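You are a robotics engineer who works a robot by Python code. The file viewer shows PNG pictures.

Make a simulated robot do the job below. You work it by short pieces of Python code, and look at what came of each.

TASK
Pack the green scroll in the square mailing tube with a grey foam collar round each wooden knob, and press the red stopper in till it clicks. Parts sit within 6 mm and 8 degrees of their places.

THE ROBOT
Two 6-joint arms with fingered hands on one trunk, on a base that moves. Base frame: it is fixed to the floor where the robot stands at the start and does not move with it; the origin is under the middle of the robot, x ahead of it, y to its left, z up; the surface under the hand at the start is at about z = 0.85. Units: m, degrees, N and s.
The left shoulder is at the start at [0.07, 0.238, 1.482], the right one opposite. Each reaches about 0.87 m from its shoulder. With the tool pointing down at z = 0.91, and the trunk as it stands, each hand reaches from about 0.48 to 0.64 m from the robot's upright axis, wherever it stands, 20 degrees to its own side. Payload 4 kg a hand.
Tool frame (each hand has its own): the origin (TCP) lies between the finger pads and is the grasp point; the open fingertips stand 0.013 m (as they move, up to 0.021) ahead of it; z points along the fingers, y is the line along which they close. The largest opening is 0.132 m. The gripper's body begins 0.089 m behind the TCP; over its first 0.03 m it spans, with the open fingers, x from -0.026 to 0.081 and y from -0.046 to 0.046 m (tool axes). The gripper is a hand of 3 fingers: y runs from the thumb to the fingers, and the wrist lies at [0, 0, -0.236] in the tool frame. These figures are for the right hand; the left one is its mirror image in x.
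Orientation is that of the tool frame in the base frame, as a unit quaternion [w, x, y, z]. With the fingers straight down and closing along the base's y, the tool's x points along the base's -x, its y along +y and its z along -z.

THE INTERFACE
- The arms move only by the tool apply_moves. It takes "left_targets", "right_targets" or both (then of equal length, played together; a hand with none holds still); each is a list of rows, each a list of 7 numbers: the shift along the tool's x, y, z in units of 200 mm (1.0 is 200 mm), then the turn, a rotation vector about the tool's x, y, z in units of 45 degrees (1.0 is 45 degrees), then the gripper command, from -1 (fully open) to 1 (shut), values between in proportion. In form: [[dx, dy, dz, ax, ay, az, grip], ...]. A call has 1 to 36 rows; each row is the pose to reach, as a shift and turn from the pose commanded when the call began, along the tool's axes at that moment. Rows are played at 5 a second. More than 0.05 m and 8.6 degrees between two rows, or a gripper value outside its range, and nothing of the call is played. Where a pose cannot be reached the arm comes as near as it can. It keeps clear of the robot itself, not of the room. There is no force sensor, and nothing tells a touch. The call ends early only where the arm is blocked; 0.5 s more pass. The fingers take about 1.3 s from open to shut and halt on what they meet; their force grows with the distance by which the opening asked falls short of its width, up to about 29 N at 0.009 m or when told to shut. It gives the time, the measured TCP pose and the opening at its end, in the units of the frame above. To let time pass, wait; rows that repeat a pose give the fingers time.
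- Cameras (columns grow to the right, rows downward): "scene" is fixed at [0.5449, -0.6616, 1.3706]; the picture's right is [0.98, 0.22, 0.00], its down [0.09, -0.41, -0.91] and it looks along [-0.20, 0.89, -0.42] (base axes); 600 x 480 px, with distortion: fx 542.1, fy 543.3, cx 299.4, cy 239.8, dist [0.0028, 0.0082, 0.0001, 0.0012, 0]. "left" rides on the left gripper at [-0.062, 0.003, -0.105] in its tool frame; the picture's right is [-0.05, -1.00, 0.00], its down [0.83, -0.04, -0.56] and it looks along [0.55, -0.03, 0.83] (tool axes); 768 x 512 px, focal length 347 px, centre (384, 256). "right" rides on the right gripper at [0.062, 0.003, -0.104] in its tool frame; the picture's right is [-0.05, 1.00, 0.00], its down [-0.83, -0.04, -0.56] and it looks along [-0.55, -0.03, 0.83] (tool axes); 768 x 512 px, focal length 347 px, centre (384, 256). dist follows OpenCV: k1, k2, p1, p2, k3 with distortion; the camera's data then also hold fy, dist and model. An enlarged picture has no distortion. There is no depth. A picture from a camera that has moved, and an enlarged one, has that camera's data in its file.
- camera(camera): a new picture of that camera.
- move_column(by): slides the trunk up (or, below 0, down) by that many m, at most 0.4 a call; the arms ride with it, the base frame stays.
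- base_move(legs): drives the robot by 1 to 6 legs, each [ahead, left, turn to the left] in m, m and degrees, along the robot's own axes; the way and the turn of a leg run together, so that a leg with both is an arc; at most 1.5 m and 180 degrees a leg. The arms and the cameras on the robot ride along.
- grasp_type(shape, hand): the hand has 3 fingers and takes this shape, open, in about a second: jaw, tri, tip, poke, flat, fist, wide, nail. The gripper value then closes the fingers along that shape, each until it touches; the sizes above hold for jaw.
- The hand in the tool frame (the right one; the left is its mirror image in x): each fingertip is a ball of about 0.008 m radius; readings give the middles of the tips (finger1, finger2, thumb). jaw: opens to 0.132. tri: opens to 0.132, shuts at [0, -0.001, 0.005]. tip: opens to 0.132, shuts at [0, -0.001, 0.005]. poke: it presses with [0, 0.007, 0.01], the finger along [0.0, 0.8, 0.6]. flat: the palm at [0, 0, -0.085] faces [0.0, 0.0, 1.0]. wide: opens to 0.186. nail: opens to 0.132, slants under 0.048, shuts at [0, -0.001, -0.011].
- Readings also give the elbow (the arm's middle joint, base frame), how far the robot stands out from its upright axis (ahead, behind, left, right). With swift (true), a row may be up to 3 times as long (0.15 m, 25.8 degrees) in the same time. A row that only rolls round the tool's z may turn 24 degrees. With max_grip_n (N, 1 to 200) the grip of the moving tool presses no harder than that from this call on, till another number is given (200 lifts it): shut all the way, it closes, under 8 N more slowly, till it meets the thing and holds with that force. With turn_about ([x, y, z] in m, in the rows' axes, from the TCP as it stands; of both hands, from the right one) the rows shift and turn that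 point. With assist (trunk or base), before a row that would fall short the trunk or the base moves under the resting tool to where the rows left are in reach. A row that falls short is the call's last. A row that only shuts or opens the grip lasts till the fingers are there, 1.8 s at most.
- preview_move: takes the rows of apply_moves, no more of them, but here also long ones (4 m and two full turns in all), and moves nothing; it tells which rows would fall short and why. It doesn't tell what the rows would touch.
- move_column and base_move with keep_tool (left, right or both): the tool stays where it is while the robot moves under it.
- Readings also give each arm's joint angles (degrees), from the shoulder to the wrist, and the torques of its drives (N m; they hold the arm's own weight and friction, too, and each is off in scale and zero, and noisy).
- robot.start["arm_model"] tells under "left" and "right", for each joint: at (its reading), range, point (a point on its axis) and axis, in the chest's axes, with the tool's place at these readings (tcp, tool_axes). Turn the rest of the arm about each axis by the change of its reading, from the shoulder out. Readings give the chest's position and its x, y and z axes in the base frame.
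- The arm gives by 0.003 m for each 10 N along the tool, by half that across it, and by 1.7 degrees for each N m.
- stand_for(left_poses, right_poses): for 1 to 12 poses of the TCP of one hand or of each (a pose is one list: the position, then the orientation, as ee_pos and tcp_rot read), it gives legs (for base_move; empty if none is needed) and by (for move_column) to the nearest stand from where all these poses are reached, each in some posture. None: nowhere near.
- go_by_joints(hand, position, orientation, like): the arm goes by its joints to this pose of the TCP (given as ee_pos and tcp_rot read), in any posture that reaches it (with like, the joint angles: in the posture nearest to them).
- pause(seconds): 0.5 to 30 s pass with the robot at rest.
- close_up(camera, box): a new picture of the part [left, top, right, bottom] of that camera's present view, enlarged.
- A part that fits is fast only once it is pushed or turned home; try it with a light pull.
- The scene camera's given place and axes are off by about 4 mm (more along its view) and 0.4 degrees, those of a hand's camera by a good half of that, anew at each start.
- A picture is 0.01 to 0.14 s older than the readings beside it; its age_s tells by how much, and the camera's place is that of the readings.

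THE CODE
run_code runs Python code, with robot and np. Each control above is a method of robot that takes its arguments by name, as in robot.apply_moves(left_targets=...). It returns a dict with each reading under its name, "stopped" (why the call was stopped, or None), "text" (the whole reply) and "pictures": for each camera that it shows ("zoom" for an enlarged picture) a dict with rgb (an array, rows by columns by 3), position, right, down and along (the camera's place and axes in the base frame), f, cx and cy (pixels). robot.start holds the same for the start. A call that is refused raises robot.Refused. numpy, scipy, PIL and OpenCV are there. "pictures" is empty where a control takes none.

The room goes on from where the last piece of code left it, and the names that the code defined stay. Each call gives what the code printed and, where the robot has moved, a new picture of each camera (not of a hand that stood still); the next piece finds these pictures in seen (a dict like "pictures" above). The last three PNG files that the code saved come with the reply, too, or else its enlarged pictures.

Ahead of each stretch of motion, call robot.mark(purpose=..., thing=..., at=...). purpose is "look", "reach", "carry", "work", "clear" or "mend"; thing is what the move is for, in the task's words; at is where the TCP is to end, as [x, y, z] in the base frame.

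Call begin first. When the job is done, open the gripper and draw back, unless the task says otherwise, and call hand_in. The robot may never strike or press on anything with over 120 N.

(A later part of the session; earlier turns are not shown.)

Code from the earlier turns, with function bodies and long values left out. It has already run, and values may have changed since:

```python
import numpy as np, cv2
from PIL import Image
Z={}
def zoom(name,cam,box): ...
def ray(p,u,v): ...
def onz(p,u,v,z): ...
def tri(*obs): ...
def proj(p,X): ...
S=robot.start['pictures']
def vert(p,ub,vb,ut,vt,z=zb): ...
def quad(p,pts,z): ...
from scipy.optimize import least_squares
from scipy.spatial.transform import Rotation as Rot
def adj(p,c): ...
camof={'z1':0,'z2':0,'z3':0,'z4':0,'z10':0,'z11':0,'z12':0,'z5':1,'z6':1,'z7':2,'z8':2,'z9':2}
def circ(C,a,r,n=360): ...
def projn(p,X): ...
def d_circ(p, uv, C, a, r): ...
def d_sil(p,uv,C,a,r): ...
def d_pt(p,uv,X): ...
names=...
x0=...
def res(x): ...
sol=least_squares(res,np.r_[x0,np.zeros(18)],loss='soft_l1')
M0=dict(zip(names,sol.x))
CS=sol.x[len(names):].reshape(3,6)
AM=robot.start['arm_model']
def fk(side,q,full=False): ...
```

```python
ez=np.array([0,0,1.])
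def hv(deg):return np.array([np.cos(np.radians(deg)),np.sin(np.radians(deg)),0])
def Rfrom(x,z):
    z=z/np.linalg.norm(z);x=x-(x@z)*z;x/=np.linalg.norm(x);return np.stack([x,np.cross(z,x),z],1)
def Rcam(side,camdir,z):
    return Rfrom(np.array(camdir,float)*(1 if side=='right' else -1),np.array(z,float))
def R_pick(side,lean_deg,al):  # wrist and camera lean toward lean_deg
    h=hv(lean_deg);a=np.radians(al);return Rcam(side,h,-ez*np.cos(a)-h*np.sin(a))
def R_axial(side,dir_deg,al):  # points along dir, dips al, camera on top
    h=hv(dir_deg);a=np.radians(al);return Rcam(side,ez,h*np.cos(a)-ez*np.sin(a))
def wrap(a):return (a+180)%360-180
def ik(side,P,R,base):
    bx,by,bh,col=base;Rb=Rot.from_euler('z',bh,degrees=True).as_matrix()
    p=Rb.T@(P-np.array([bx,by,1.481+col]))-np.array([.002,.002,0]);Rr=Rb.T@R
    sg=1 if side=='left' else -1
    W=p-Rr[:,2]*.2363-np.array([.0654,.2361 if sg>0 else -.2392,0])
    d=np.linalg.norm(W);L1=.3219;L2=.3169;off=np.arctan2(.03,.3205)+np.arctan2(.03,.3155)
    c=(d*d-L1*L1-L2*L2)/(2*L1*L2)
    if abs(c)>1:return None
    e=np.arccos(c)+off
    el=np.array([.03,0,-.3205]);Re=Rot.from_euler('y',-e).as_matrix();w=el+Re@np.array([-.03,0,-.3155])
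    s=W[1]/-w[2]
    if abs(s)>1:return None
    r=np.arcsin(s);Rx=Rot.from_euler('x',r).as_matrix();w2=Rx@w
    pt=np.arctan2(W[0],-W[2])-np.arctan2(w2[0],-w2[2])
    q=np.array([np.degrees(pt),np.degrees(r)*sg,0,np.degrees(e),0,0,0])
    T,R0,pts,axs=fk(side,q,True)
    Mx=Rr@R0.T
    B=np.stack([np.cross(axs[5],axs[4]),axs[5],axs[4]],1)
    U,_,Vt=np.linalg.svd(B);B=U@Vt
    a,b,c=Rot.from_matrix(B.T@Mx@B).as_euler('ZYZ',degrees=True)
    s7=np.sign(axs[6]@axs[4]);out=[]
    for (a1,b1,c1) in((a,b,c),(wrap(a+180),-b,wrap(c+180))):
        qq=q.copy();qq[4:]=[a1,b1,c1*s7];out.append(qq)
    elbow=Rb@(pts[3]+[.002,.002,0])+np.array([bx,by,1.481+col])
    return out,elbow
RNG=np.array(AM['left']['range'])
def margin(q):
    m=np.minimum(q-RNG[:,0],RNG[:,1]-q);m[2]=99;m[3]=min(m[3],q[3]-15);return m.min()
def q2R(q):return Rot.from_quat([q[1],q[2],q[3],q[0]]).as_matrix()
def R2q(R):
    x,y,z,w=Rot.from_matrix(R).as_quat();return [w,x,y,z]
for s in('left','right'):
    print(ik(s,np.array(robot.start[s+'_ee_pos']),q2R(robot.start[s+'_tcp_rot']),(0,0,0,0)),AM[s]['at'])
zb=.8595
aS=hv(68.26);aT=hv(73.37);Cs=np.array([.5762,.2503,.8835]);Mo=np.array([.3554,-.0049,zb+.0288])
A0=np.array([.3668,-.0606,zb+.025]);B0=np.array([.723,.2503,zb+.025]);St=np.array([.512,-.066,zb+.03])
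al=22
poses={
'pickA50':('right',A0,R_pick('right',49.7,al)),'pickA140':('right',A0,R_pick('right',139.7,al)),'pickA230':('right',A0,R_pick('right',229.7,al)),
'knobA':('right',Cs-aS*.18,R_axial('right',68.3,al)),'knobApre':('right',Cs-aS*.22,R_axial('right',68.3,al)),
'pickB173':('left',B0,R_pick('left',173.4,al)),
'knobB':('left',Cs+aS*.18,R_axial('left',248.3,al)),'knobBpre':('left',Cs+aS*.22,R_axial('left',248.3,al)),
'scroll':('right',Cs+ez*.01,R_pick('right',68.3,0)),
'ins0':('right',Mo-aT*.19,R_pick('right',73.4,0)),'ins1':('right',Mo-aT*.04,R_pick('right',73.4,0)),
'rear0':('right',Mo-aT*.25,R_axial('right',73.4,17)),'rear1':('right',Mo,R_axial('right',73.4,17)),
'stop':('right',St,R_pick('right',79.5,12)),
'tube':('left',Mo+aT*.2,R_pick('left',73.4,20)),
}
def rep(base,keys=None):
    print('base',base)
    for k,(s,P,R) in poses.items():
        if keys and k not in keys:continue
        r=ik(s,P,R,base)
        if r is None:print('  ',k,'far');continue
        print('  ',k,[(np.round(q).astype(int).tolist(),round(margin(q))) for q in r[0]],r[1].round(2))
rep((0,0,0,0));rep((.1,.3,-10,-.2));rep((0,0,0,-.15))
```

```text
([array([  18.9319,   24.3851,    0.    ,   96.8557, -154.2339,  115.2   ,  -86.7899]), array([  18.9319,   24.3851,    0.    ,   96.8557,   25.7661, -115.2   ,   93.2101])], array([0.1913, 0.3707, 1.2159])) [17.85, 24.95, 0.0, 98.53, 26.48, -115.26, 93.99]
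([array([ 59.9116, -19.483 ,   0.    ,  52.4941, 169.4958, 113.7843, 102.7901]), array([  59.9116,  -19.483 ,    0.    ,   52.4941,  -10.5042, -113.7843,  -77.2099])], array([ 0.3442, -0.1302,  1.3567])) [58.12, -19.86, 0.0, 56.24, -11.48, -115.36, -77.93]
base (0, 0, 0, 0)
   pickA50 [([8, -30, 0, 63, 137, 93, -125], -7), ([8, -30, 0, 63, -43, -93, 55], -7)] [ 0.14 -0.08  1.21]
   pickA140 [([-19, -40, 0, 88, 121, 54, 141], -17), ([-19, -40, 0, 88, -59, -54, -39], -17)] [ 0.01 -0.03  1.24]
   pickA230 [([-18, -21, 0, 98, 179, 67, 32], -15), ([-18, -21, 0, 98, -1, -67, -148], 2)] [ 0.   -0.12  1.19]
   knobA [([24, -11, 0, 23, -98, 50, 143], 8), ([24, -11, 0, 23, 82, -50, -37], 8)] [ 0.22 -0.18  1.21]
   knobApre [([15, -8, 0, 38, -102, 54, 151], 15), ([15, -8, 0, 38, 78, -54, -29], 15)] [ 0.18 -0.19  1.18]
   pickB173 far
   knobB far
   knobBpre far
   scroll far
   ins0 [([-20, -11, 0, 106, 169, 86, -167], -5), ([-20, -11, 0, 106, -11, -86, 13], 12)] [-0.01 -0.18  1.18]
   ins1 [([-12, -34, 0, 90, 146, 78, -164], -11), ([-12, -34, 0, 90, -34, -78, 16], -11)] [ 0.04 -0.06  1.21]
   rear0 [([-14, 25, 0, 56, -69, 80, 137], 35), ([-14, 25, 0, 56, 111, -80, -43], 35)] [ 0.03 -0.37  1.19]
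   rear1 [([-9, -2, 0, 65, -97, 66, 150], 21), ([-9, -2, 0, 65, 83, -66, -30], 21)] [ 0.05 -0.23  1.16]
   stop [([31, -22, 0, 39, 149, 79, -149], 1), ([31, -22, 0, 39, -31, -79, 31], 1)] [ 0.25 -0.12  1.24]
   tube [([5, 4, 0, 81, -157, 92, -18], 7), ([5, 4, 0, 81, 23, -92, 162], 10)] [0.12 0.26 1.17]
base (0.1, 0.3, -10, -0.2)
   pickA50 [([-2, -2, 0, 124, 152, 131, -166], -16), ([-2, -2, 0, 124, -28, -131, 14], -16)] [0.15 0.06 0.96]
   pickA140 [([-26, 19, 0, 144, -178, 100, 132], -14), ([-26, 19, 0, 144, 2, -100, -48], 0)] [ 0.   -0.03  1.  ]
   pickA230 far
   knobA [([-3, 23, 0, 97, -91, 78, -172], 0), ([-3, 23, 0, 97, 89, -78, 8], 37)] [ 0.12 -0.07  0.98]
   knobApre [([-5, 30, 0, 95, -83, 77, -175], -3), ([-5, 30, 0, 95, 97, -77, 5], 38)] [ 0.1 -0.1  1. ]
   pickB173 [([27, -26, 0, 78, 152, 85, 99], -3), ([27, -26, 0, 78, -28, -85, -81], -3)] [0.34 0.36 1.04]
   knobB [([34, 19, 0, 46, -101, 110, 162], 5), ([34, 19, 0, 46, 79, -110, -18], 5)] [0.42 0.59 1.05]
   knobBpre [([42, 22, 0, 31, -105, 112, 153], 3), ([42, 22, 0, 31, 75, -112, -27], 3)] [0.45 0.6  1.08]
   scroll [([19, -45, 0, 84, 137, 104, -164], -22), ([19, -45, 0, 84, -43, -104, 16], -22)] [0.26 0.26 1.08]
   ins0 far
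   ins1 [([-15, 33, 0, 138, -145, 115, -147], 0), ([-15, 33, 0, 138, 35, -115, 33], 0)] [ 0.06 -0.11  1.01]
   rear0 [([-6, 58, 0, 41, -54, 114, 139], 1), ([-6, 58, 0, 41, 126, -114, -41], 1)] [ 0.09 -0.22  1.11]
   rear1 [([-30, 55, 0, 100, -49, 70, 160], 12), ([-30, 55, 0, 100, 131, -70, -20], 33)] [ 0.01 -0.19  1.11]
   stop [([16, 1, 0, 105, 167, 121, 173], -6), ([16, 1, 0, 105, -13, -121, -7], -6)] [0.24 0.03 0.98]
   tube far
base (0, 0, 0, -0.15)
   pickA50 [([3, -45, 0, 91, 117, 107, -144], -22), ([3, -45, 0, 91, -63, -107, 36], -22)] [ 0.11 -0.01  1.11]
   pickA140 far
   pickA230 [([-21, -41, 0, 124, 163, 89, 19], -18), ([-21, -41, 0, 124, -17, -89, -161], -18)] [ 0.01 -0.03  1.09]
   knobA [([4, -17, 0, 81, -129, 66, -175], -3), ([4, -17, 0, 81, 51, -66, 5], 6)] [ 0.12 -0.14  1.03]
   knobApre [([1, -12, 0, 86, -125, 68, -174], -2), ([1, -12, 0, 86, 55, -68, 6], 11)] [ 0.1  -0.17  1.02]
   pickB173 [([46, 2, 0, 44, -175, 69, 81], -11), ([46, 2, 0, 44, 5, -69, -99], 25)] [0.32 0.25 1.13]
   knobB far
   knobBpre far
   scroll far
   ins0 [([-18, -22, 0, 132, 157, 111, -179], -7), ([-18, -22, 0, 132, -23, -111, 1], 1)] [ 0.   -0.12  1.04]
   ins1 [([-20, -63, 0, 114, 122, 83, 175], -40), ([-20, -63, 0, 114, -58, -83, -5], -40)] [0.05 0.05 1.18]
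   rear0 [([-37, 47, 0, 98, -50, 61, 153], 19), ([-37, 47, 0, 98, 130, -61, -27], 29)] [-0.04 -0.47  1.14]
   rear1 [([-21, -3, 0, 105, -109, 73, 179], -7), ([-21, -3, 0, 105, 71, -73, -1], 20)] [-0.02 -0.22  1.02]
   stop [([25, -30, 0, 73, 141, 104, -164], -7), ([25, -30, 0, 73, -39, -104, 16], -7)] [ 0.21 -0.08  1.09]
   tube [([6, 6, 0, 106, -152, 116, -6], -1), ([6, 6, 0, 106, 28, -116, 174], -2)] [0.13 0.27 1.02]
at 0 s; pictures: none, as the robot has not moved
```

```python
import itertools,time
nE=hv(-10.5);aE=hv(79.5)
def score(base,keys):
    m=99
    for k in keys:
        s,P,R=poses[k];r=ik(s,P,R,base)
        if r is None:return -99
        m=min(m,margin(r[0][1]),(r[1][2]-.96)*300)
        if m<-12:return m
    return m
def search(keys,ns,ls,hs,cs,top=8):
    out=[]
    for n,l,h,c in itertools.product(ns,ls,hs,cs):
        p=nE*n+aE*l;b=(round(p[0],3),round(p[1],3),h,c);out.append((round(score(b,keys),1),n,l,b))
    out.sort(key=lambda t:-t[0])
    for o in out[:top]:print(o)
t=time.time()
print('P1');search(['knobA','knobApre','knobB','knobBpre','pickB173'],[0,-.04],[.1,.2,.25,.3,.4],[-30,-20,-10,0,10],[-.1,-.15,-.2,-.25])
print('scroll');search(['scroll'],[0,-.04],[.2,.3,.4,.5],[-20,-10,0,10,20],[0,-.1,-.2])
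print('P2');search(['ins0','ins1','rear0','rear1','stop','tube'],[0,-.05,-.1],[-.05,0,.05,.1,.15],[-20,-10,0,10,20],[0,-.05,-.1])
print(time.time()-t)
```

```text
P1
(np.float64(13.4), 0, 0.4, (np.float64(0.073), np.float64(0.393), -30, -0.15))
(np.float64(13.1), -0.04, 0.4, (np.float64(0.034), np.float64(0.401), -30, -0.2))
(np.float64(12.6), 0, 0.4, (np.float64(0.073), np.float64(0.393), -30, -0.2))
(np.float64(10.9), -0.04, 0.4, (np.float64(0.034), np.float64(0.401), -30, -0.25))
(np.float64(6.8), 0, 0.3, (np.float64(0.055), np.float64(0.295), -30, -0.2))
(np.float64(3.2), 0, 0.4, (np.float64(0.073), np.float64(0.393), -20, -0.15))
(np.float64(2.6), -0.04, 0.4, (np.float64(0.034), np.float64(0.401), -20, -0.25))
(np.float64(2.1), -0.04, 0.3, (np.float64(0.015), np.float64(0.302), -30, -0.25))
scroll
(np.float64(31.7), -0.04, 0.5, (np.float64(0.052), np.float64(0.499), 20, 0))
(np.float64(31.4), 0, 0.5, (np.float64(0.091), np.float64(0.492), 20, 0))
(np.float64(29.0), -0.04, 0.5, (np.float64(0.052), np.float64(0.499), 10, 0))
(np.float64(28.0), -0.04, 0.4, (np.float64(0.034), np.float64(0.401), 20, 0))
(np.float64(27.1), 0, 0.5, (np.float64(0.091), np.float64(0.492), 10, 0))
(np.float64(26.3), 0, 0.4, (np.float64(0.073), np.float64(0.393), 20, 0))
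(np.float64(24.3), -0.04, 0.5, (np.float64(0.052), np.float64(0.499), 0, 0))
(np.float64(23.7), -0.04, 0.4, (np.float64(0.034), np.float64(0.401), 10, 0))
P2
(np.float64(9.7), -0.05, 0.05, (np.float64(-0.04), np.float64(0.058), 10, 0))
(np.float64(8.4), -0.1, 0.05, (np.float64(-0.089), np.float64(0.067), 10, -0.05))
(np.float64(8.0), -0.1, -0.05, (np.float64(-0.107), np.float64(-0.031), 20, -0.1))
(np.float64(7.3), -0.05, 0.05, (np.float64(-0.04), np.float64(0.058), 10, -0.05))
(np.float64(7.0), -0.05, 0, (np.float64(-0.049), np.float64(0.009), 20, 0))
(np.float64(6.8), -0.1, 0.05, (np.float64(-0.089), np.float64(0.067), 10, -0.1))
(np.float64(6.2), -0.05, -0.05, (np.float64(-0.058), np.float64(-0.04), 20, 0))
(np.float64(6.1), 0, 0, (np.float64(0.0), np.float64(0.0), 20, 0))
1.2053062915802002
at 0 s; pictures: none, as the robot has not moved
```

```python
def R_roll(R,axis,deg):return Rot.from_rotvec(axis*np.radians(deg)).as_matrix()@R
al=18
poses.update({
'pickA50':('right',A0,R_pick('right',49.7,al)),'pickA140':('right',A0,R_pick('right',139.7,al)),
'knobA':('right',Cs-aS*.18,R_axial('right',68.3,al)),'knobApre':('right',Cs-aS*.22,R_axial('right',68.3,al)),
'pickB173':('left',B0,R_pick('left',173.4,28)),
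'knobB':('left',Cs+aS*.18,R_axial('left',248.3,28)),'knobBpre':('left',Cs+aS*.22,R_axial('left',248.3,28)),
'scrollL':('left',Cs+aS*.06+ez*.01,R_pick('left',248.3,0)),
'insL0':('left',Mo-aT*.14+ez*.01,R_pick('left',253.4,0)),'insL1':('left',Mo-aT*.06+ez*.01,R_pick('left',253.4,0)),
'rear0':('right',Mo-aT*.378,R_axial('right',73.4,al)),'rear05':('right',Mo-aT*.30,R_axial('right',73.4,al)),'rear1':('right',Mo-aT*.01,R_axial('right',73.4,al)),
'tube':('left',Mo+aT*.18,R_pick('left',253.4,0)),
'stop':('right',St,R_pick('right',79.5,12)),'stop2':('right',St,R_pick('right',259.5,12)),
'stopin':('right',Mo-aT*.02,R_axial('right',73.4,12)),
})
print('P1');search(['pickA140','knobA','knobApre','knobB','knobBpre','pickB173','scrollL'],[0,-.02,-.04],[.3,.35,.4,.45],[-40,-35,-30,-25,-20],[-.1,-.15,-.2])
print('P1b');search(['pickA50','knobA','knobApre','knobB','knobBpre','pickB173','scrollL'],[0,-.02,-.04],[.3,.35,.4,.45],[-40,-35,-30,-25,-20],[-.1,-.15,-.2],3)
G=([0,-.05,-.1,-.15,-.2],[-.3,-.25,-.2,-.15,-.1,-.05,0,.05],[-40,-30,-20,-10,0,10],[0,-.05,-.1,-.15])
print('P2 ins');search(['insL0','insL1','rear0','rear05'],*G)
print('P2 all');search(['insL0','insL1','rear0','rear05','rear1','tube'],*G)
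print('P3');search(['rear05','rear1','tube'],*G)
print('P3 stop');search(['rear05','rear1','tube','stop','stopin'],*G)
```

```text
P1
(np.float64(6.8), -0.02, 0.4, (np.float64(0.053), np.float64(0.397), -25, -0.15))
(np.float64(5.5), 0, 0.35, (np.float64(0.064), np.float64(0.344), -20, -0.15))
(np.float64(5.5), 0, 0.4, (np.float64(0.073), np.float64(0.393), -25, -0.15))
(np.float64(3.8), -0.02, 0.35, (np.float64(0.044), np.float64(0.348), -25, -0.15))
(np.float64(3.4), -0.04, 0.4, (np.float64(0.034), np.float64(0.401), -20, -0.2))
(np.float64(3.2), -0.02, 0.4, (np.float64(0.053), np.float64(0.397), -20, -0.15))
(np.float64(2.9), 0, 0.35, (np.float64(0.064), np.float64(0.344), -25, -0.15))
(np.float64(2.9), 0, 0.4, (np.float64(0.073), np.float64(0.393), -30, -0.15))
P1b
(np.float64(2.9), 0, 0.4, (np.float64(0.073), np.float64(0.393), -30, -0.15))
(np.float64(2.8), -0.02, 0.35, (np.float64(0.044), np.float64(0.348), -25, -0.15))
(np.float64(2.3), -0.02, 0.35, (np.float64(0.044), np.float64(0.348), -30, -0.15))
P2 ins
(np.float64(15.8), -0.1, -0.3, (np.float64(-0.153), np.float64(-0.277), -10, 0))
(np.float64(15.6), -0.15, -0.3, (np.float64(-0.202), np.float64(-0.268), -10, -0.05))
(np.float64(15.1), -0.05, -0.3, (np.float64(-0.104), np.float64(-0.286), -10, 0))
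(np.float64(15.0), -0.15, -0.2, (np.float64(-0.184), np.float64(-0.169), -20, -0.05))
(np.float64(14.6), -0.1, -0.3, (np.float64(-0.153), np.float64(-0.277), -10, -0.05))
(np.float64(14.4), 0, -0.3, (np.float64(-0.055), np.float64(-0.295), -10, 0))
(np.float64(14.3), 0, -0.25, (np.float64(-0.046), np.float64(-0.246), -20, 0))
(np.float64(14.3), -0.05, -0.25, (np.float64(-0.095), np.float64(-0.237), -20, 0))
P2 all
(np.float64(1.3), -0.2, -0.25, (np.float64(-0.242), np.float64(-0.209), 0, -0.15))
(np.float64(0.3), -0.15, -0.1, (np.float64(-0.166), np.float64(-0.071), -20, -0.1))
(np.float64(0.2), -0.15, -0.25, (np.float64(-0.193), np.float64(-0.218), 0, -0.1))
(np.float64(-1.0), -0.2, -0.15, (np.float64(-0.224), np.float64(-0.111), -10, -0.15))
(np.float64(-1.1), 0, -0.25, (np.float64(-0.046), np.float64(-0.246), 0, 0))
(np.float64(-1.7), 0, -0.2, (np.float64(-0.036), np.float64(-0.197), -10, 0))
(np.float64(-1.9), 0, -0.15, (np.float64(-0.027), np.float64(-0.147), -20, 0))
(np.float64(-2.0), -0.15, -0.25, (np.float64(-0.193), np.float64(-0.218), 0, -0.15))
P3
(np.float64(18.4), -0.1, -0.05, (np.float64(-0.107), np.float64(-0.031), 0, 0))
(np.float64(17.8), -0.05, -0.05, (np.float64(-0.058), np.float64(-0.04), 0, 0))
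(np.float64(17.8), -0.1, -0.05, (np.float64(-0.107), np.float64(-0.031), 0, -0.05))
(np.float64(17.6), -0.15, -0.05, (np.float64(-0.157), np.float64(-0.022), 0, -0.05))
(np.float64(17.0), -0.15, -0.15, (np.float64(-0.175), np.float64(-0.12), 10, -0.1))
(np.float64(17.0), -0.15, -0.05, (np.float64(-0.157), np.float64(-0.022), 0, -0.1))
(np.float64(17.0), -0.2, -0.05, (np.float64(-0.206), np.float64(-0.013), 0, -0.1))
(np.float64(16.9), -0.05, -0.05, (np.float64(-0.058), np.float64(-0.04), 0, -0.05))
P3 stop
(np.float64(7.0), -0.05, -0.05, (np.float64(-0.058), np.float64(-0.04), 10, -0.05))
(np.float64(6.1), -0.1, -0.05, (np.float64(-0.107), np.float64(-0.031), 10, -0.1))
(np.float64(5.4), -0.05, -0.05, (np.float64(-0.058), np.float64(-0.04), 10, -0.1))
(np.float64(4.8), 0, -0.05, (np.float64(-0.009), np.float64(-0.049), 10, 0))
(np.float64(4.6), -0.1, -0.05, (np.float64(-0.107), np.float64(-0.031), 10, -0.15))
(np.float64(3.8), 0, 0.05, (np.float64(0.009), np.float64(0.049), 0, 0))
(np.float64(3.5), -0.05, -0.05, (np.float64(-0.058), np.float64(-0.04), 10, -0.15))
(np.float64(3.3), -0.1, -0.1, (np.float64(-0.117), np.float64(-0.08), 10, -0.15))
at 0 s; pictures: none, as the robot has not moved
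```

```python
zoom('y1','left',[400,270,768,512])
zoom('y2','scene',[0,180,200,480])
for q in [(283,511),(375,505),(450,420),(480,470),(720,440),(690,470)]:print(q,onz(S['left'],*q,0.0),onz(S['left'],*q,0.4))
for q in [(60,258),(160,208),(235,238)]:print(q,onz(S['scene'],*q,0.0))
```

```text
y1 (512, 768, 3) {'position': array([0.5513, 0.3705, 1.1899]), 'right': array([ 0.0512, -0.9987,  0.0017]), 'down': array([-0.831 , -0.0417,  0.5546]), 'along': array([-0.5539, -0.0298, -0.832 ]), 'f': 724.4, 'cx': -33.4, 'cy': -22.3, 'age_s': 0.028}
y2 (479, 600, 3) {'position': array([ 0.5449, -0.6616,  1.3706]), 'right': array([0.9762, 0.2169, 0.    ]), 'down': array([ 0.0904, -0.4067, -0.9091]), 'along': array([-0.1972,  0.8874, -0.4166]), 'f': 867.4, 'cx': 485.5, 'cy': 95.5, 'age_s': 0.084}
(283, 511) [-2.75    1.0148  0.    ] [-1.6403  0.7982  0.4   ]
(375, 505) [-2.604   0.2778  0.    ] [-1.5433  0.309   0.4   ]
(450, 420) [-1.4056 -0.1296  0.    ] [-0.7477  0.0385  0.4   ]
(480, 470) [-2.0056 -0.4357  0.    ] [-1.1461 -0.1647  0.4   ]
(720, 440) [-1.5448 -1.8894  0.    ] [-0.8402 -1.1297  0.4   ]
(690, 470) [-1.9356 -1.909   0.    ] [-1.0996 -1.1427  0.4   ]
(60, 258) [-1.3731  1.7235  0.    ]
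(160, 208) [-1.1665  2.565   0.    ]
(235, 238) [-0.4941  2.1982  0.    ]
at 0 s; pictures: y1.png, y2.png
```

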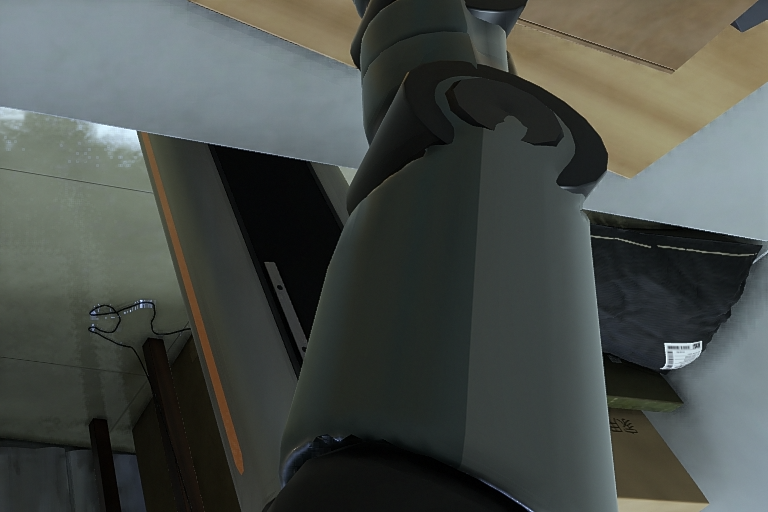

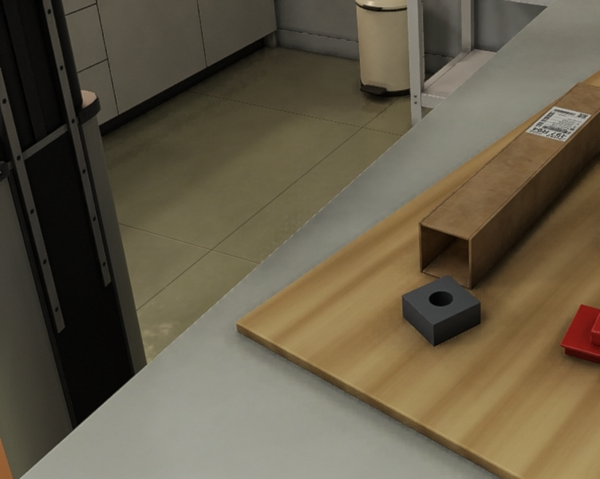

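```python
def setposes(aA=18,aB=28,g=.08,roll=0,dip=0):
    aTd=aT*np.cos(np.radians(dip))-ez*np.sin(np.radians(dip))
    Rd=Rot.from_rotvec(np.cross(ez,aT)*np.radians(dip)).as_matrix()
    RL=lambda a,d:R_roll(R_pick('left',d,0),a,roll)
    poses.update({
'pickA140':('right',A0,R_pick('right',139.7,aA)),'pickA140up':('right',A0+ez*.07,R_pick('right',139.7,aA)),
'pickA50':('right',A0,R_pick('right',49.7,aA)),'pickA50up':('right',A0+ez*.07,R_pick('right',49.7,aA)),
'knobA':('right',Cs-aS*.18,R_axial('right',68.3,aA)),'knobApre':('right',Cs-aS*.21,R_axial('right',68.3,aA)),
'pickB173':('left',B0,R_pick('left',173.4,aB)),'pickBup':('left',B0+ez*.07,R_pick('left',173.4,aB)),
'knobB':('left',Cs+aS*.18,R_axial('left',248.3,aB)),'knobBpre':('left',Cs+aS*.21,R_axial('left',248.3,aB)),
'scrollL':('left',Cs+aS*g+ez*.008,RL(aS,248.3)),'scrollLup':('left',Cs+aS*g+ez*.06,RL(aS,248.3)),
'insL0':('left',Mo-aTd*(.2-g)+ez*.008,Rd@RL(aT,253.4)),'insL1':('left',Mo-aT*(.135-g)+ez*.008,RL(aT,253.4)),
'rear0':('right',Mo-aTd*.378,Rd@R_axial('right',73.4,aA)),'rear05':('right',Mo-aT*.31,R_axial('right',73.4,aA)),'rear1':('right',Mo-aT*.01,R_axial('right',73.4,aA))})
for roll in (0,-15):
  for aB in (25,30):
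    setposes(18,aB,.08,roll);print(roll,aB)
    search(['pickA140','pickA140up','knobA','knobApre','knobB','knobBpre','pickB173','pickBup','scrollL','scrollLup'],[0,-.02,-.04],[.3,.325,.35,.375,.4,.425],[-35,-30,-25,-20],[-.1,-.125,-.15,-.175,-.2],2)
setposes(18,28,.08,0)
rep((.06,.37,-25,-.14),['pickA140','pickA140up','pickA50','pickA50up','knobA','knobApre','knobB','knobBpre','pickB173','pickBup','scrollL','scrollLup'])
print(R_roll(R_pick('left',248.3,0),aS,-15)[:,2])
```

```text
0 25
(np.float64(0.9), 0, 0.4, (np.float64(0.073), np.float64(0.393), -20, -0.125))
(np.float64(0.7), 0, 0.4, (np.float64(0.073), np.float64(0.393), -25, -0.125))
0 30
(np.float64(1.7), 0, 0.375, (np.float64(0.068), np.float64(0.369), -20, -0.125))
(np.float64(0.8), 0, 0.35, (np.float64(0.064), np.float64(0.344), -20, -0.125))
-15 25
(np.float64(8.7), 0, 0.375, (np.float64(0.068), np.float64(0.369), -25, -0.125))
(np.float64(7.6), 0, 0.35, (np.float64(0.064), np.float64(0.344), -30, -0.125))
-15 30
(np.float64(10.2), 0, 0.35, (np.float64(0.064), np.float64(0.344), -25, -0.125))
(np.float64(8.8), 0, 0.325, (np.float64(0.059), np.float64(0.32), -25, -0.125))
base (0.06, 0.37, -25, -0.14)
   pickA50 [([13, -8, 0, 95, 153, 112, -172], 0), ([13, -8, 0, 95, -27, -112, 8], 3)] [0.13 0.13 1.04]
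   pickA140 [([-2, 1, 0, 114, 176, 95, 105], -12), ([-2, 1, 0, 114, -4, -95, -75], 20)] [0.04 0.11 1.02]
   knobA [([29, 6, 0, 43, -104, 92, 162], 10), ([29, 6, 0, 43, 76, -92, -18], 23)] [0.17 0.02 1.08]
   knobApre [([31, 9, 0, 40, -103, 94, 159], 13), ([31, 9, 0, 40, 77, -94, -21], 21)] [0.17 0.   1.09]
   pickB173 [([26, -13, 0, 72, 157, 73, 113], 7), ([26, -13, 0, 72, -23, -73, -67], 10)] [0.34 0.42 1.07]
   knobB [([26, 27, 0, 46, -96, 97, 160], 12), ([26, 27, 0, 46, 84, -97, -20], 18)] [0.42 0.63 1.1 ]
   knobBpre [([30, 29, 0, 37, -97, 99, 155], 16), ([30, 29, 0, 37, 83, -99, -25], 16)] [0.44 0.63 1.12]
   scrollL [([20, -8, 0, 89, 172, 109, -176], -8), ([20, -8, 0, 89, -8, -109, 4], 6)] [0.33 0.46 1.05]
   pickA140up [([3, 1, 0, 122, 176, 108, 104], -12), ([3, 1, 0, 122, -4, -108, -76], 7)] [0.06 0.1  1.02]
   pickA50up [([17, -10, 0, 102, 148, 122, -178], -7), ([17, -10, 0, 102, -32, -122, 2], -7)] [0.16 0.12 1.05]
   pickBup [([28, -15, 0, 82, 157, 84, 109], 7), ([28, -15, 0, 82, -23, -84, -71], 8)] [0.34 0.41 1.08]
   scrollLup [([23, -9, 0, 94, 171, 117, -177], -7), ([23, -9, 0, 94, -9, -117, 3], -2)] [0.34 0.45 1.06]
[ 0.2404 -0.0959 -0.9659]
at 0 s; pictures: none, as the robot has not moved
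```

```python
nS=np.array([aS[1],-aS[0],0]);nT=np.array([aT[1],-aT[0],0])
for k,q in [('z10',(478,296)),('z10',(526,247)),('z11',(300,452)),('z11',(340,405)),('z8',(80,331)),('z8',(168,380)),('z6',(527,253)),('z6',(587,279)),('z6',(44,23)),('z6',(107,55))]:
    X=onz(adj(Z[k],CS[camof[k]]),*q,M0['zb']);print(k,round((X-Cs)@aS,4),round((X-Cs)@nS,4))
p=adj(Z['z10'],CS[0]);print(vert(p,478,296,482,249,M0['zb']))
pz=adj(Z['z2'],CS[0])
quad(pz,[(206,153),(128,305),(381,374),(444,215)],M0['zb']+.014)
quad(pz,[(144,340),(366,403)],M0['zb'])
G=([0,-.05,-.1,-.15,-.2],[-.3,-.25,-.2,-.15,-.1,-.05,0,.05],[-30,-20,-10,0,10],[0,-.05,-.1,-.15])
for g in (.045,.115):
    setposes(18,28,g,-15,5);print(g)
    search(['insL0','insL1','rear0','rear05'],*G,top=4)
    search(['insL0','insL1','rear0','rear05','rear1'],*G,top=4)
    rep((.064,.344,-25,-.125),['scrollL','scrollLup'])
```

```text
z10 -0.1008 0.0303
z10 -0.0818 0.031
z11 0.0795 0.0301
z11 0.1028 0.0299
z8 -0.0808 -0.0299
z8 -0.1059 -0.0293
z6 0.0806 0.0305
z6 0.1048 0.0301
z6 -0.1011 0.0295
z6 -0.0787 0.0301
(array([0.567 , 0.1454, 0.8591]), np.float64(0.009378696410803133))
[[ 0.4881 -0.0292  0.8731]
 [ 0.4776 -0.0864  0.8731]
 [ 0.5346 -0.0963  0.8731]
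 [ 0.5449 -0.0397  0.8731]]
   0.0581 -100.4
   0.0579 -9.9
   0.0575 79.6
   0.0578 169.5
c [ 0.5113 -0.0629  0.8731]
[[ 0.4809 -0.081   0.8591]
 [ 0.5318 -0.0904  0.8591]]
   0.0517 -10.5
   0.0517 169.5
c [ 0.5064 -0.0857  0.8591]
0.045
(np.float64(17.2), -0.2, -0.2, (np.float64(-0.233), np.float64(-0.16), -20, -0.1))
(np.float64(16.8), -0.1, -0.3, (np.float64(-0.153), np.float64(-0.277), -10, 0))
(np.float64(16.5), -0.15, -0.3, (np.float64(-0.202), np.float64(-0.268), -10, -0.05))
(np.float64(16.5), -0.2, -0.3, (np.float64(-0.251), np.float64(-0.259), -10, -0.1))
(np.float64(-1.1), -0.2, -0.25, (np.float64(-0.242), np.float64(-0.209), 0, -0.15))
(np.float64(-1.3), 0, -0.25, (np.float64(-0.046), np.float64(-0.246), 0, 0))
(np.float64(-1.9), -0.15, -0.25, (np.float64(-0.193), np.float64(-0.218), 0, -0.1))
(np.float64(-2.5), -0.1, -0.3, (np.float64(-0.153), np.float64(-0.277), 10, -0.05))
base (0.064, 0.344, -25, -0.125)
   scrollL [([6, -13, 0, 102, 166, 93, -180], -8), ([6, -13, 0, 102, -14, -93, 0], 10)] [0.25 0.44 1.05]
   scrollLup [([9, -15, 0, 108, 164, 102, 178], -6), ([9, -15, 0, 108, -16, -102, -2], 8)] [0.26 0.42 1.06]
0.115
(np.float64(22.3), -0.05, -0.3, (np.float64(-0.104), np.float64(-0.286), 0, 0))
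(np.float64(22.2), -0.05, -0.3, (np.float64(-0.104), np.float64(-0.286), 0, -0.05))
(np.float64(21.8), -0.15, -0.25, (np.float64(-0.193), np.float64(-0.218), -10, -0.05))
(np.float64(21.8), -0.2, -0.25, (np.float64(-0.242), np.float64(-0.209), -10, -0.1))
(np.float64(6.0), -0.2, -0.3, (np.float64(-0.251), np.float64(-0.259), 10, -0.15))
(np.float64(4.6), -0.05, -0.2, (np.float64(-0.086), np.float64(-0.188), 0, 0))
(np.float64(4.5), -0.15, -0.3, (np.float64(-0.202), np.float64(-0.268), 10, -0.1))
(np.float64(3.7), -0.05, -0.25, (np.float64(-0.095), np.float64(-0.237), 10, 0))
base (0.064, 0.344, -25, -0.125)
   scrollL [([6, 1, 0, 104, -180, 95, -177], -16), ([6, 1, 0, 104, 0, -95, 3], 20)] [0.29 0.51 1.04]
   scrollLup [([9, 1, 0, 110, -180, 104, -177], -16), ([9, 1, 0, 110, 0, -104, 3], 11)] [0.3  0.5  1.05]
at 0 s; pictures: none, as the robot has not moved
```

```python
setposes(18,28,.05,-15,5)
poses['pickA230']=('right',A0,R_pick('right',229.7,18));poses['pickA230up']=('right',A0+ez*.08,R_pick('right',229.7,18))
poses['pickA320']=('right',A0,R_pick('right',319.7,18));poses['pickA320up']=('right',A0+ez*.08,R_pick('right',319.7,18))
for b in [(0,0,0,0),(.064,.344,-25,0),(.064,.344,-25,-.125)]:rep(b,['pickA230','pickA230up','pickA320','pickA320up','pickB173'])
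zoom('y3','scene',[430,0,600,190])
zoom('y4','scene',[330,0,470,180])
```

```text
base (0, 0, 0, 0)
   pickA230 [([-16, -23, 0, 97, 173, 70, 34], -9), ([-16, -23, 0, 97, -7, -70, -146], 0)] [ 0.01 -0.11  1.19]
   pickB173 far
   pickA230up [([-19, -32, 0, 112, 166, 82, 28], -9), ([-19, -32, 0, 112, -14, -82, -152], -9)] [ 0.01 -0.07  1.21]
   pickA320 [([3, -18, 0, 79, 174, 96, -46], -10), ([3, -18, 0, 79, -6, -96, 134], 5)] [ 0.12 -0.14  1.18]
   pickA320up [([2, -23, 0, 94, 168, 109, -49], -4), ([2, -23, 0, 94, -12, -109, 131], 0)] [ 0.11 -0.11  1.19]
base (0.064, 0.344, -25, 0)
   pickA230 [([3, 10, 0, 81, -152, 81, 12], 12), ([3, 10, 0, 81, 28, -81, -168], 4)] [0.04 0.03 1.17]
   pickB173 [([27, -8, 0, 45, 158, 48, 122], 6), ([27, -8, 0, 45, -22, -48, -58], 15)] [0.36 0.42 1.21]
   pickA230up [([2, 13, 0, 97, -149, 93, 19], 15), ([2, 13, 0, 97, 31, -93, -161], 11)] [0.03 0.02 1.17]
   pickA320 [([21, 2, 0, 59, -173, 98, -76], -9), ([21, 2, 0, 59, 7, -98, 104], 17)] [0.15 0.03 1.19]
   pickA320up [([19, 3, 0, 77, -172, 113, -74], -8), ([19, 3, 0, 77, 8, -113, 106], 2)] [0.14 0.03 1.19]
base (0.064, 0.344, -25, -0.125)
   pickA230 [([3, 15, 0, 103, -147, 100, 23], 15), ([3, 15, 0, 103, 33, -100, -157], 15)] [0.03 0.   1.05]
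   pickB173 [([23, -11, 0, 76, 160, 72, 112], 4), ([23, -11, 0, 76, -20, -72, -68], 12)] [0.34 0.41 1.08]
   pickA230up [([8, 19, 0, 113, -141, 111, 31], 4), ([8, 19, 0, 113, 39, -111, -149], 4)] [ 0.05 -0.02  1.06]
   pickA320 [([19, 3, 0, 84, -172, 121, -73], -8), ([19, 3, 0, 84, 8, -121, 107], -6)] [0.14 0.03 1.06]
   pickA320up [([23, 4, 0, 94, -170, 134, -71], -19), ([23, 4, 0, 94, 10, -134, 109], -19)] [0.16 0.02 1.07]
y3 (479, 600, 3) {'position': array([ 0.5449, -0.6616,  1.3706]), 'right': array([0.9762, 0.2169, 0.    ]), 'down': array([ 0.0904, -0.4067, -0.9091]), 'along': array([-0.1972,  0.8874, -0.4166]), 'f': 1370.6, 'cx': -167.3, 'cy': 603.9, 'age_s': 0.084}
y4 (479, 600, 3) {'position': array([ 0.5449, -0.6616,  1.3706]), 'right': array([0.9762, 0.2169, 0.    ]), 'down': array([ 0.0904, -0.4067, -0.9091]), 'along': array([-0.1972,  0.8874, -0.4166]), 'f': 1446.5, 'cx': 32.0, 'cy': 637.8, 'age_s': 0.084}
at 0 s; pictures: y3.png, y4.png
```

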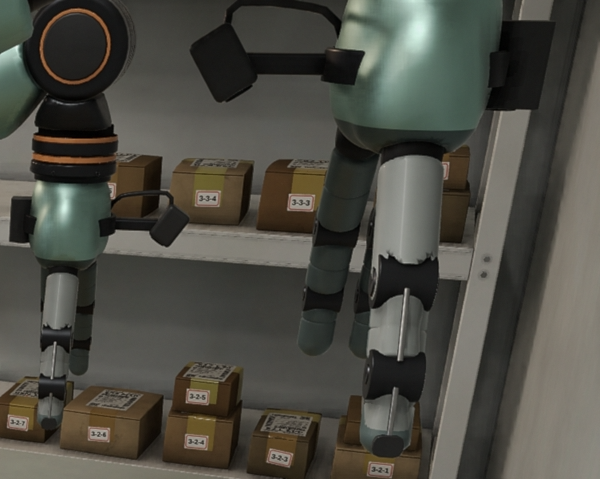

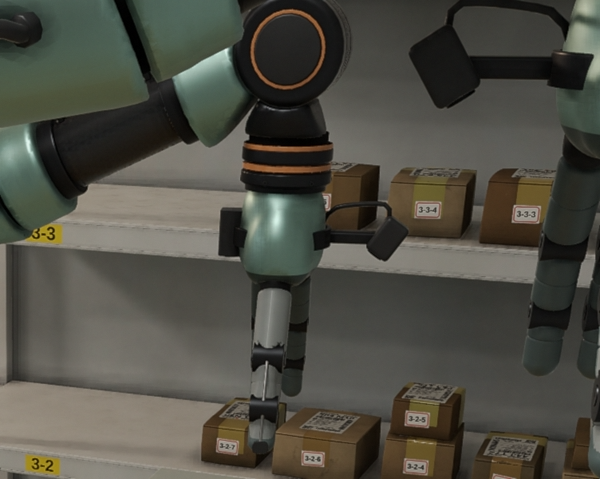

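```python
from scipy.spatial.transform import Slerp
ST=dict(robot.start);GR={'left':-1.,'right':-1.};COL=[0.]
def upd(r,show=True):
    ST.update({k:v for k,v in r.items() if k!='pictures'})
    if show:
        print('t',r['t'],'stopped',r['stopped'],'base',ST['robot x, y, heading'],'chest',ST['chest position'])
        for s in('left','right'):print(' ',s,ST[s+'_ee_pos'],ST[s+'_tcp_rot'],'w',ST[s+'_grip_width'],ST[s+'_joint angles'])
    return r
def cur(s):return np.array(ST[s+'_ee_pos'],float),q2R(ST[s+'_tcp_rot'])
def base():
    b=ST['robot x, y, heading'];return (b[0],b[1],b[2],ST['chest position'][2]-1.481)
def gw(w):return float(np.clip(1-2*w/.132,-1,1))
def leg_to(x,y,h):
    bx,by,bh,_=base();d=h-bh;v=Rot.from_euler('z',-(bh+d/2),degrees=True).apply([x-bx,y-by,0])/np.sinc(d/360)
    return [float(v[0]),float(v[1]),float(d)]
def ang(Ra,Rb):return np.degrees(Rot.from_matrix(Ra.T@Rb).magnitude())
def fkw(s,q,b=None):
    b=b or base();Rb=Rot.from_euler('z',b[2],degrees=True).as_matrix();T,R=fk(s,q)
    U,_,Vt=np.linalg.svd(R);return Rb@(T+[.002,.002,0])+np.array([b[0],b[1],1.481+b[3]]),Rb@U@Vt
def jpath(s,A,B,n=100,b=None):
    b=b or base();q0=ik(s,*A,b)[0][1];q1=ik(s,*B,b)[0][1]
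    f0=fkw(s,q0,b);f1=fkw(s,q1,b);e0=A[0]-f0[0];e1=B[0]-f1[0]
    r0=Rot.from_matrix(f0[1].T@A[1]).as_rotvec();r1=Rot.from_matrix(f1[1].T@B[1]).as_rotvec()
    out=[]
    for u in np.linspace(0,1,n):
        P,R=fkw(s,q0+(q1-q0)*u,b);out.append((P+e0*(1-u)+e1*u,R@Rot.from_rotvec(r0*(1-u)+r1*u).as_matrix()))
    return out
def lpath(A,B,n=40):
    sl=Slerp([0,1],Rot.from_matrix([A[1],B[1]]))
    return [(A[0]+(B[0]-A[0])*u,sl(u).as_matrix()) for u in np.linspace(0,1,n)]
def timed(path,dp=.04,da=7.8,N=None,ramp=2.5,rend=None):
    c=np.r_[0,np.cumsum([max(np.linalg.norm(b[0]-a[0])/dp,ang(a[1],b[1])/da,1e-9) for a,b in zip(path,path[1:])])]
    rend=rend or ramp
    if N is None:N=int(np.ceil(c[-1]+(ramp+rend)/2))
    t=np.linspace(0,N,N*20+1);v=np.minimum(1,np.minimum(t/ramp,(N-t)/rend));sv=np.r_[0,np.cumsum((v[1:]+v[:-1])/2)];sv=sv[::20][1:]/sv[-1]*c[-1]
    sl=Slerp(c,Rot.from_matrix([p[1] for p in path]));Ps=np.array([p[0] for p in path])
    return [(np.array([np.interp(x,c,Ps[:,i]) for i in range(3)]),sl(min(x,c[-1])).as_matrix()) for x in sv]
def mkrows(s,tp,g=None,ref=None):
    P0,R0=ref or cur(s);n=len(tp)
    if g is None:g=[GR[s]]*n
    elif np.isscalar(g):g=list(np.linspace(GR[s],g,n+1)[1:])
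    return [[*map(float,R0.T@(P-P0)/.2),*map(float,Rot.from_matrix(R0.T@R).as_rotvec()/(np.pi/4)),float(gg)] for (P,R),gg in zip(tp,g)]
def chk(s,tp,b=None):
    ms=[];
    for P,R in tp:
        r=ik(s,P,R,b or base());ms.append((-99,0) if r is None else (margin(r[0][1]),r[1][2]))
    print(s,len(tp),'rows; margin',np.round([m[0] for m in ms]).astype(int).tolist(),'elbow z min',round(min(m[1] for m in ms),3),'tcp z min',round(min(p[0][2] for p in tp),3))
def play(L=None,R=None,**kw):
    a={}
    if L is not None:a['left_targets']=L
    if R is not None:a['right_targets']=R
    r=robot.apply_moves(**a,**kw)
    if L is not None:GR['left']=L[-1][6]
    if R is not None:GR['right']=R[-1][6]
    return upd(r)
def prev(L=None,R=None):
    a={}
    if L is not None:a['left_targets']=L
    if R is not None:a['right_targets']=R
    print(robot.preview_move(**a)['text'][:900])
print(ST['left_ee_pos'],ST['left_tcp_rot'])
lg=leg_to(.064,.344,-25);print(lg)
robot.mark(purpose='reach',thing='grey foam collars',at=[0.723,0.25,0.885])
r=upd(robot.base_move(legs=[lg]));print(r['text'])
```

```text
[0.4883, 0.3667, 1.0879] [0.001, 0.0, 1.0, -0.001]
[-0.013347094965000885, 0.35220389245492684, -25.0]
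t 2.5 stopped None base [0.0633, 0.3482, -25.3] chest [0.069, 0.3434, 1.4808]
  left [0.6604, 0.4676, 1.0877] [0.0, 0.218, 0.976, 0.0] w 0.1318 [17.9, 24.9, 0.0, 98.6, 26.4, -115.4, 94.0]
  right [0.613, 0.0178, 1.2172] [-0.002, 0.219, 0.976, 0.0] w 0.1319 [58.1, -19.7, 0.0, 56.2, -11.4, -115.4, -78.0]
t: 2.5
left_ee_pos: [0.6604, 0.4676, 1.0877]
left_tcp_rot: [0.0, 0.218, 0.976, 0.0]
left_grip_width: 0.1318
left_shape: jaw
left_fingertips: [[-0.0123, 0.0743, 0.0052], [0.0116, 0.0749, 0.0047], [0.0003, -0.0747, 0.0041]]
left_joint angles: [17.9, 24.9, 0.0, 98.6, 26.4, -115.4, 94.0]
left_joint torques: [10.3, 6.78, -0.67, 6.16, -0.13, -0.12, -0.16]
left_elbow: [0.3924, 0.604, 1.213]
right_ee_pos: [0.613, 0.0178, 1.2172]
right_tcp_rot: [-0.002, 0.219, 0.976, 0.0]
right_grip_width: 0.1319
right_shape: jaw
right_fingertips: [[0.0124, 0.0742, 0.0053], [-0.0123, 0.0743, 0.0052], [0.0004, -0.0748, 0.0036]]
right_joint angles: [58.1, -19.7, 0.0, 56.2, -11.4, -115.4, -78.0]
right_joint torques: [16.9, -4.0, 1.52, 3.24, 0.06, 0.03, 0.16]
right_elbow: [0.3186, 0.0869, 1.3474]
trunk travel left (down, up): [-0.927, 0.013]
robot x, y, heading: [0.0633, 0.3482, -25.3]
stands out: [0.682, 0.235, 0.447, 0.31]
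chest position: [0.069, 0.3434, 1.4808]
chest axes: [[0.9042, -0.4271, -0.0034], [0.4271, 0.9042, 0.0012], [0.0026, -0.0026, 1.0]]
at 2 s; pictures: scene, right, left
```

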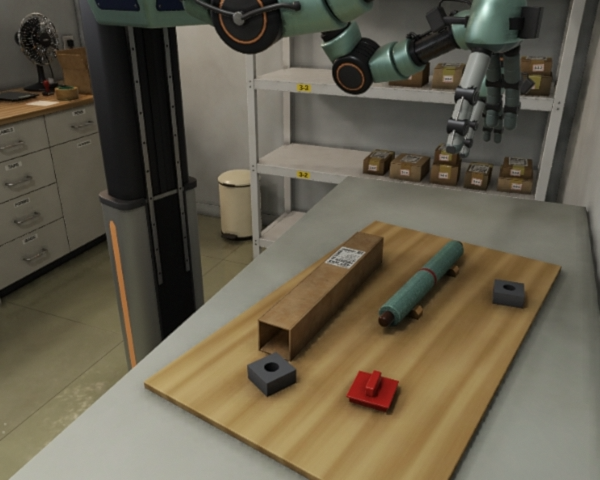

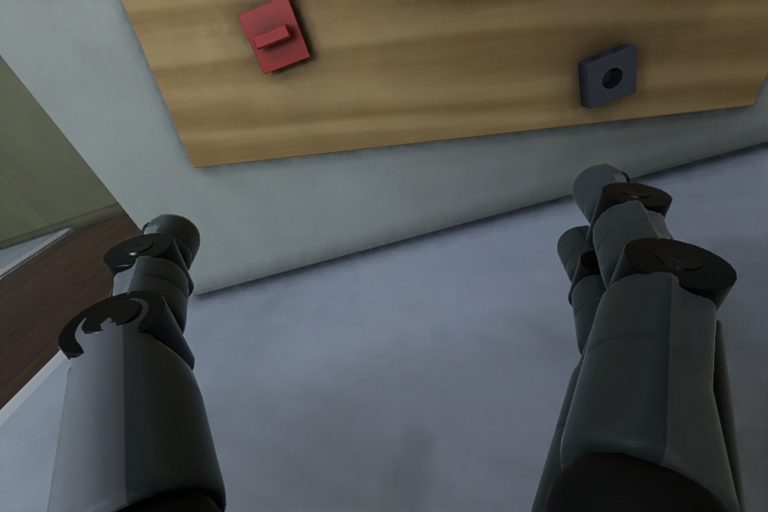

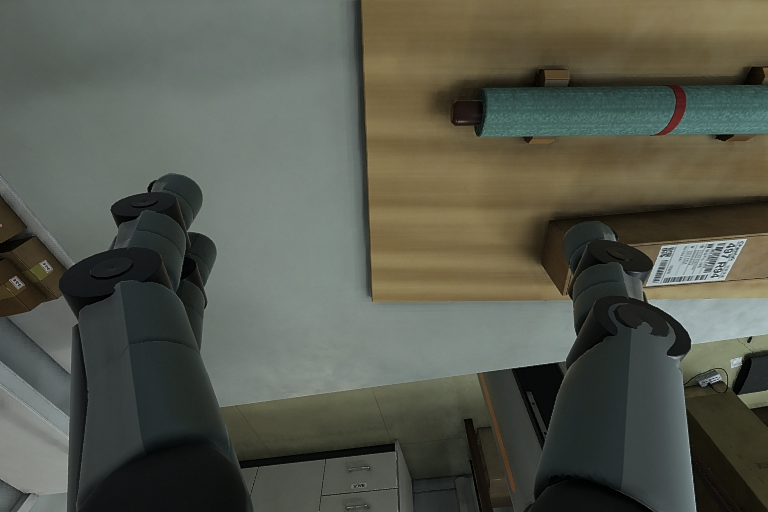

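```python
TOOL={}
for k in Z:
    if k in camof and camof[k]>0:
        s=['','right','left'][camof[k]];TOOL[k]=(np.array(robot.start[s+'_ee_pos']),q2R(robot.start[s+'_tcp_rot']))
def zoom(name,cam,box):
    r=robot.close_up(camera=cam,box=[int(round(b)) for b in box])
    p=r['pictures']['zoom'];Z[name]=p;camof[name]={'scene':0,'right':1,'left':2}[cam]
    if cam!='scene':TOOL[name]=cur(cam)
    Image.fromarray(p['rgb']).save(name+'.png');return p
zoom('a1','left',[440,58,590,158])
zoom('a2','right',[210,0,338,85])
zoom('a3','right',[545,35,673,120])
```

```text
at 2 s; pictures: a1.png, a2.png, a3.png
```

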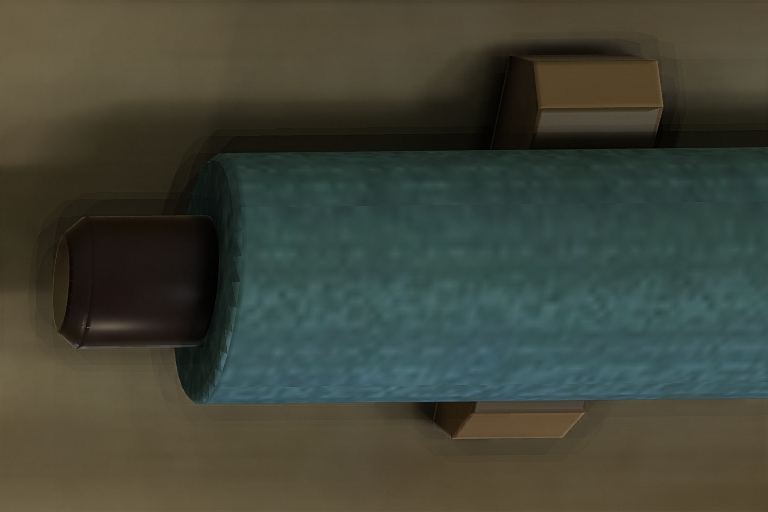

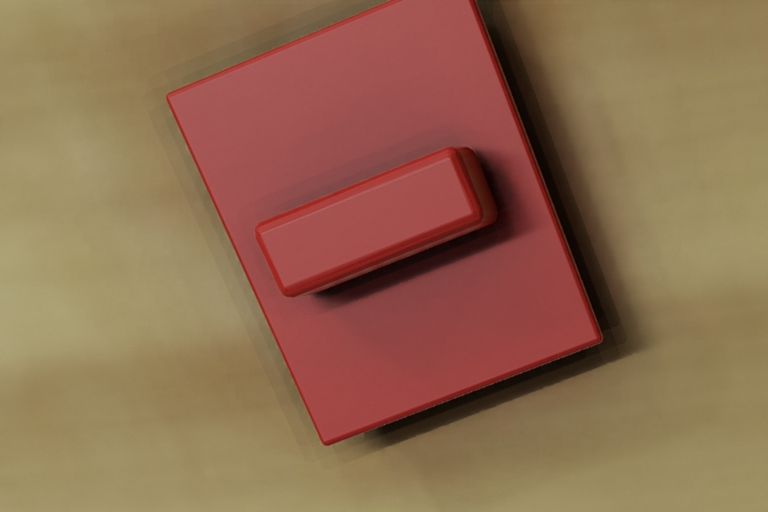

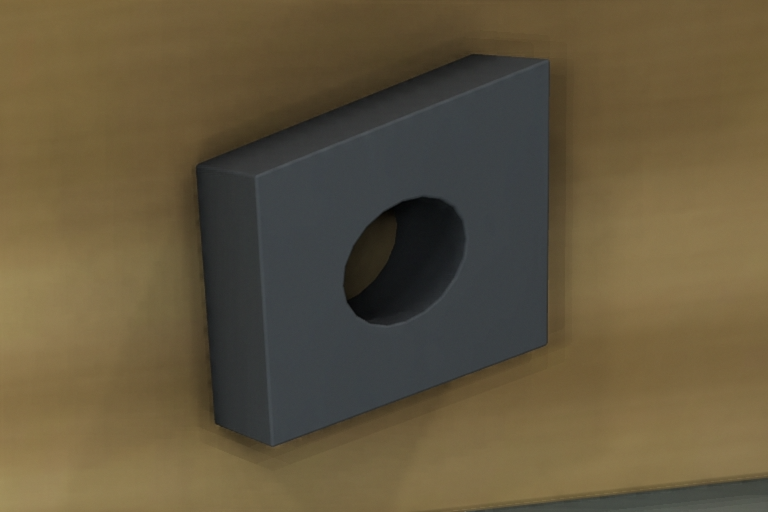

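```python
alA,alB=18,26
RA=R_pick('right',229.7,alA);RB=R_pick('left',173.4,alB)
preA=(A0+ez*(.055+.125),RA);preB=(B0+ez*(.055+.125),RB)
pl=jpath('left',cur('left'),preB);pr=jpath('right',cur('right'),preA)
N=max(len(timed(pl)),len(timed(pr)));tl=timed(pl,N=N);tr=timed(pr,N=N)
chk('left',tl);chk('right',tr)
for a,b in list(zip(tl,tr))[::3]:print(a[0],a[1][:,2],b[0],b[1][:,2])
Lr=mkrows('left',tl,gw(.078));Rr=mkrows('right',tr,gw(.070))
prev(Lr,Rr)
```

```text
left 24 rows; margin [0, 1, 2, 4, 5, 7, 9, 10, 12, 13, 15, 16, 18, 19, 21, 22, 21, 19, 17, 16, 14, 13, 12, 12] elbow z min 1.199 tcp z min 1.054
right 24 rows; margin [1, 2, 2, 2, 3, 3, 3, 4, 4, 4, 4, 5, 5, 5, 5, 6, 6, 6, 6, 7, 7, 7, 7, 7] elbow z min 1.181 tcp z min 1.064
[0.6615 0.4657 1.0867] [ 0.0045 -0.0015 -1.    ] [0.6118 0.0158 1.2142] [-0.0011  0.0078 -1.    ]
[0.6746 0.4411 1.0757] [ 0.0611 -0.0172 -0.998 ] [ 0.5923 -0.0095  1.1774] [ 0.038   0.0838 -0.9958]
[0.688  0.4119 1.0656] [ 0.1256 -0.029  -0.9917] [ 0.5605 -0.037   1.1385] [ 0.0885  0.1448 -0.9855]
[0.6992 0.3823 1.0585] [ 0.1879 -0.0354 -0.9815] [ 0.5219 -0.0584  1.1077] [ 0.1346  0.1786 -0.9747]
[0.7081 0.3523 1.0546] [ 0.2483 -0.0387 -0.9679] [ 0.4825 -0.0708  1.087 ] [ 0.1684  0.1952 -0.9662]
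[0.7149 0.3217 1.0539] [ 0.3072 -0.0408 -0.9508] [ 0.4445 -0.075   1.0743] [ 0.19    0.2057 -0.96  ]
[0.7197 0.2904 1.0565] [ 0.3649 -0.0436 -0.93  ] [ 0.4087 -0.0722  1.0674] [ 0.2005  0.2166 -0.9555]
[0.7226 0.259  1.0624] [ 0.4205 -0.0485 -0.906 ] [ 0.3755 -0.0638  1.0647] [ 0.2012  0.2309 -0.9519]
every row is in reach
left fingertips at the last pose, as now bent (base frame): [[0.705, 0.179, 1.057], [0.727, 0.177, 1.067], [0.733, 0.326, 1.062]]
right fingertips at the last pose, as now bent (base frame): [[0.302, -0.017, 1.057], [0.317, 0.0, 1.065], [0.423, -0.105, 1.062]]
at 2 s; pictures: scene
```

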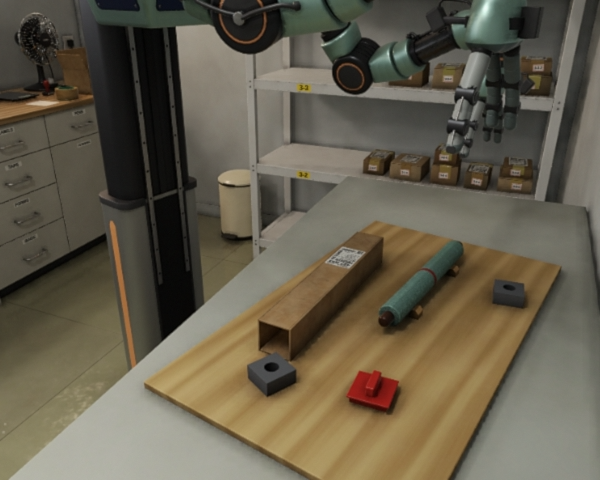

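```python
robot.mark(purpose='reach',thing='grey foam collars',at=[0.723,0.25,0.94])
r=play(Lr,Rr)
if r['stopped'] is None:
    r=upd(robot.move_column(by=-.125))
for s in('left','right'):print(ST[s+'_fingertips'])
```

```text
t 8.3 stopped None base [0.0634, 0.3486, -25.3] chest [0.0664, 0.3443, 1.48]
  left [0.7227, 0.2505, 1.0652] [0.016, 0.973, -0.059, 0.223] w 0.0779 [24.5, -11.1, 0.0, 83.8, -18.9, -83.7, -71.2]
  right [0.365, -0.058, 1.0646] [0.143, -0.416, 0.896, 0.066] w 0.0702 [5.2, 17.6, 0.0, 111.7, 37.2, -107.9, -151.3]
t 10.4 stopped None base [0.0634, 0.3486, -25.3] chest [0.0665, 0.3459, 1.3577]
  left [0.7236, 0.2496, 0.9413] [0.016, 0.973, -0.059, 0.223] w 0.0779 [24.5, -11.1, 0.0, 83.6, -18.9, -83.5, -71.1]
  right [0.3652, -0.0571, 0.9411] [0.143, -0.416, 0.896, 0.065] w 0.0702 [5.2, 17.5, 0.0, 111.5, 37.0, -107.7, -151.6]
[[-0.0125, 0.0472, 0.0057], [0.0123, 0.0464, 0.0049], [-0.0008, -0.0478, 0.0034]]
[[0.012, 0.0432, 0.0051], [-0.0121, 0.0434, 0.0048], [0.0006, -0.0444, 0.0041]]
at 10 s; pictures: scene, right, left
```

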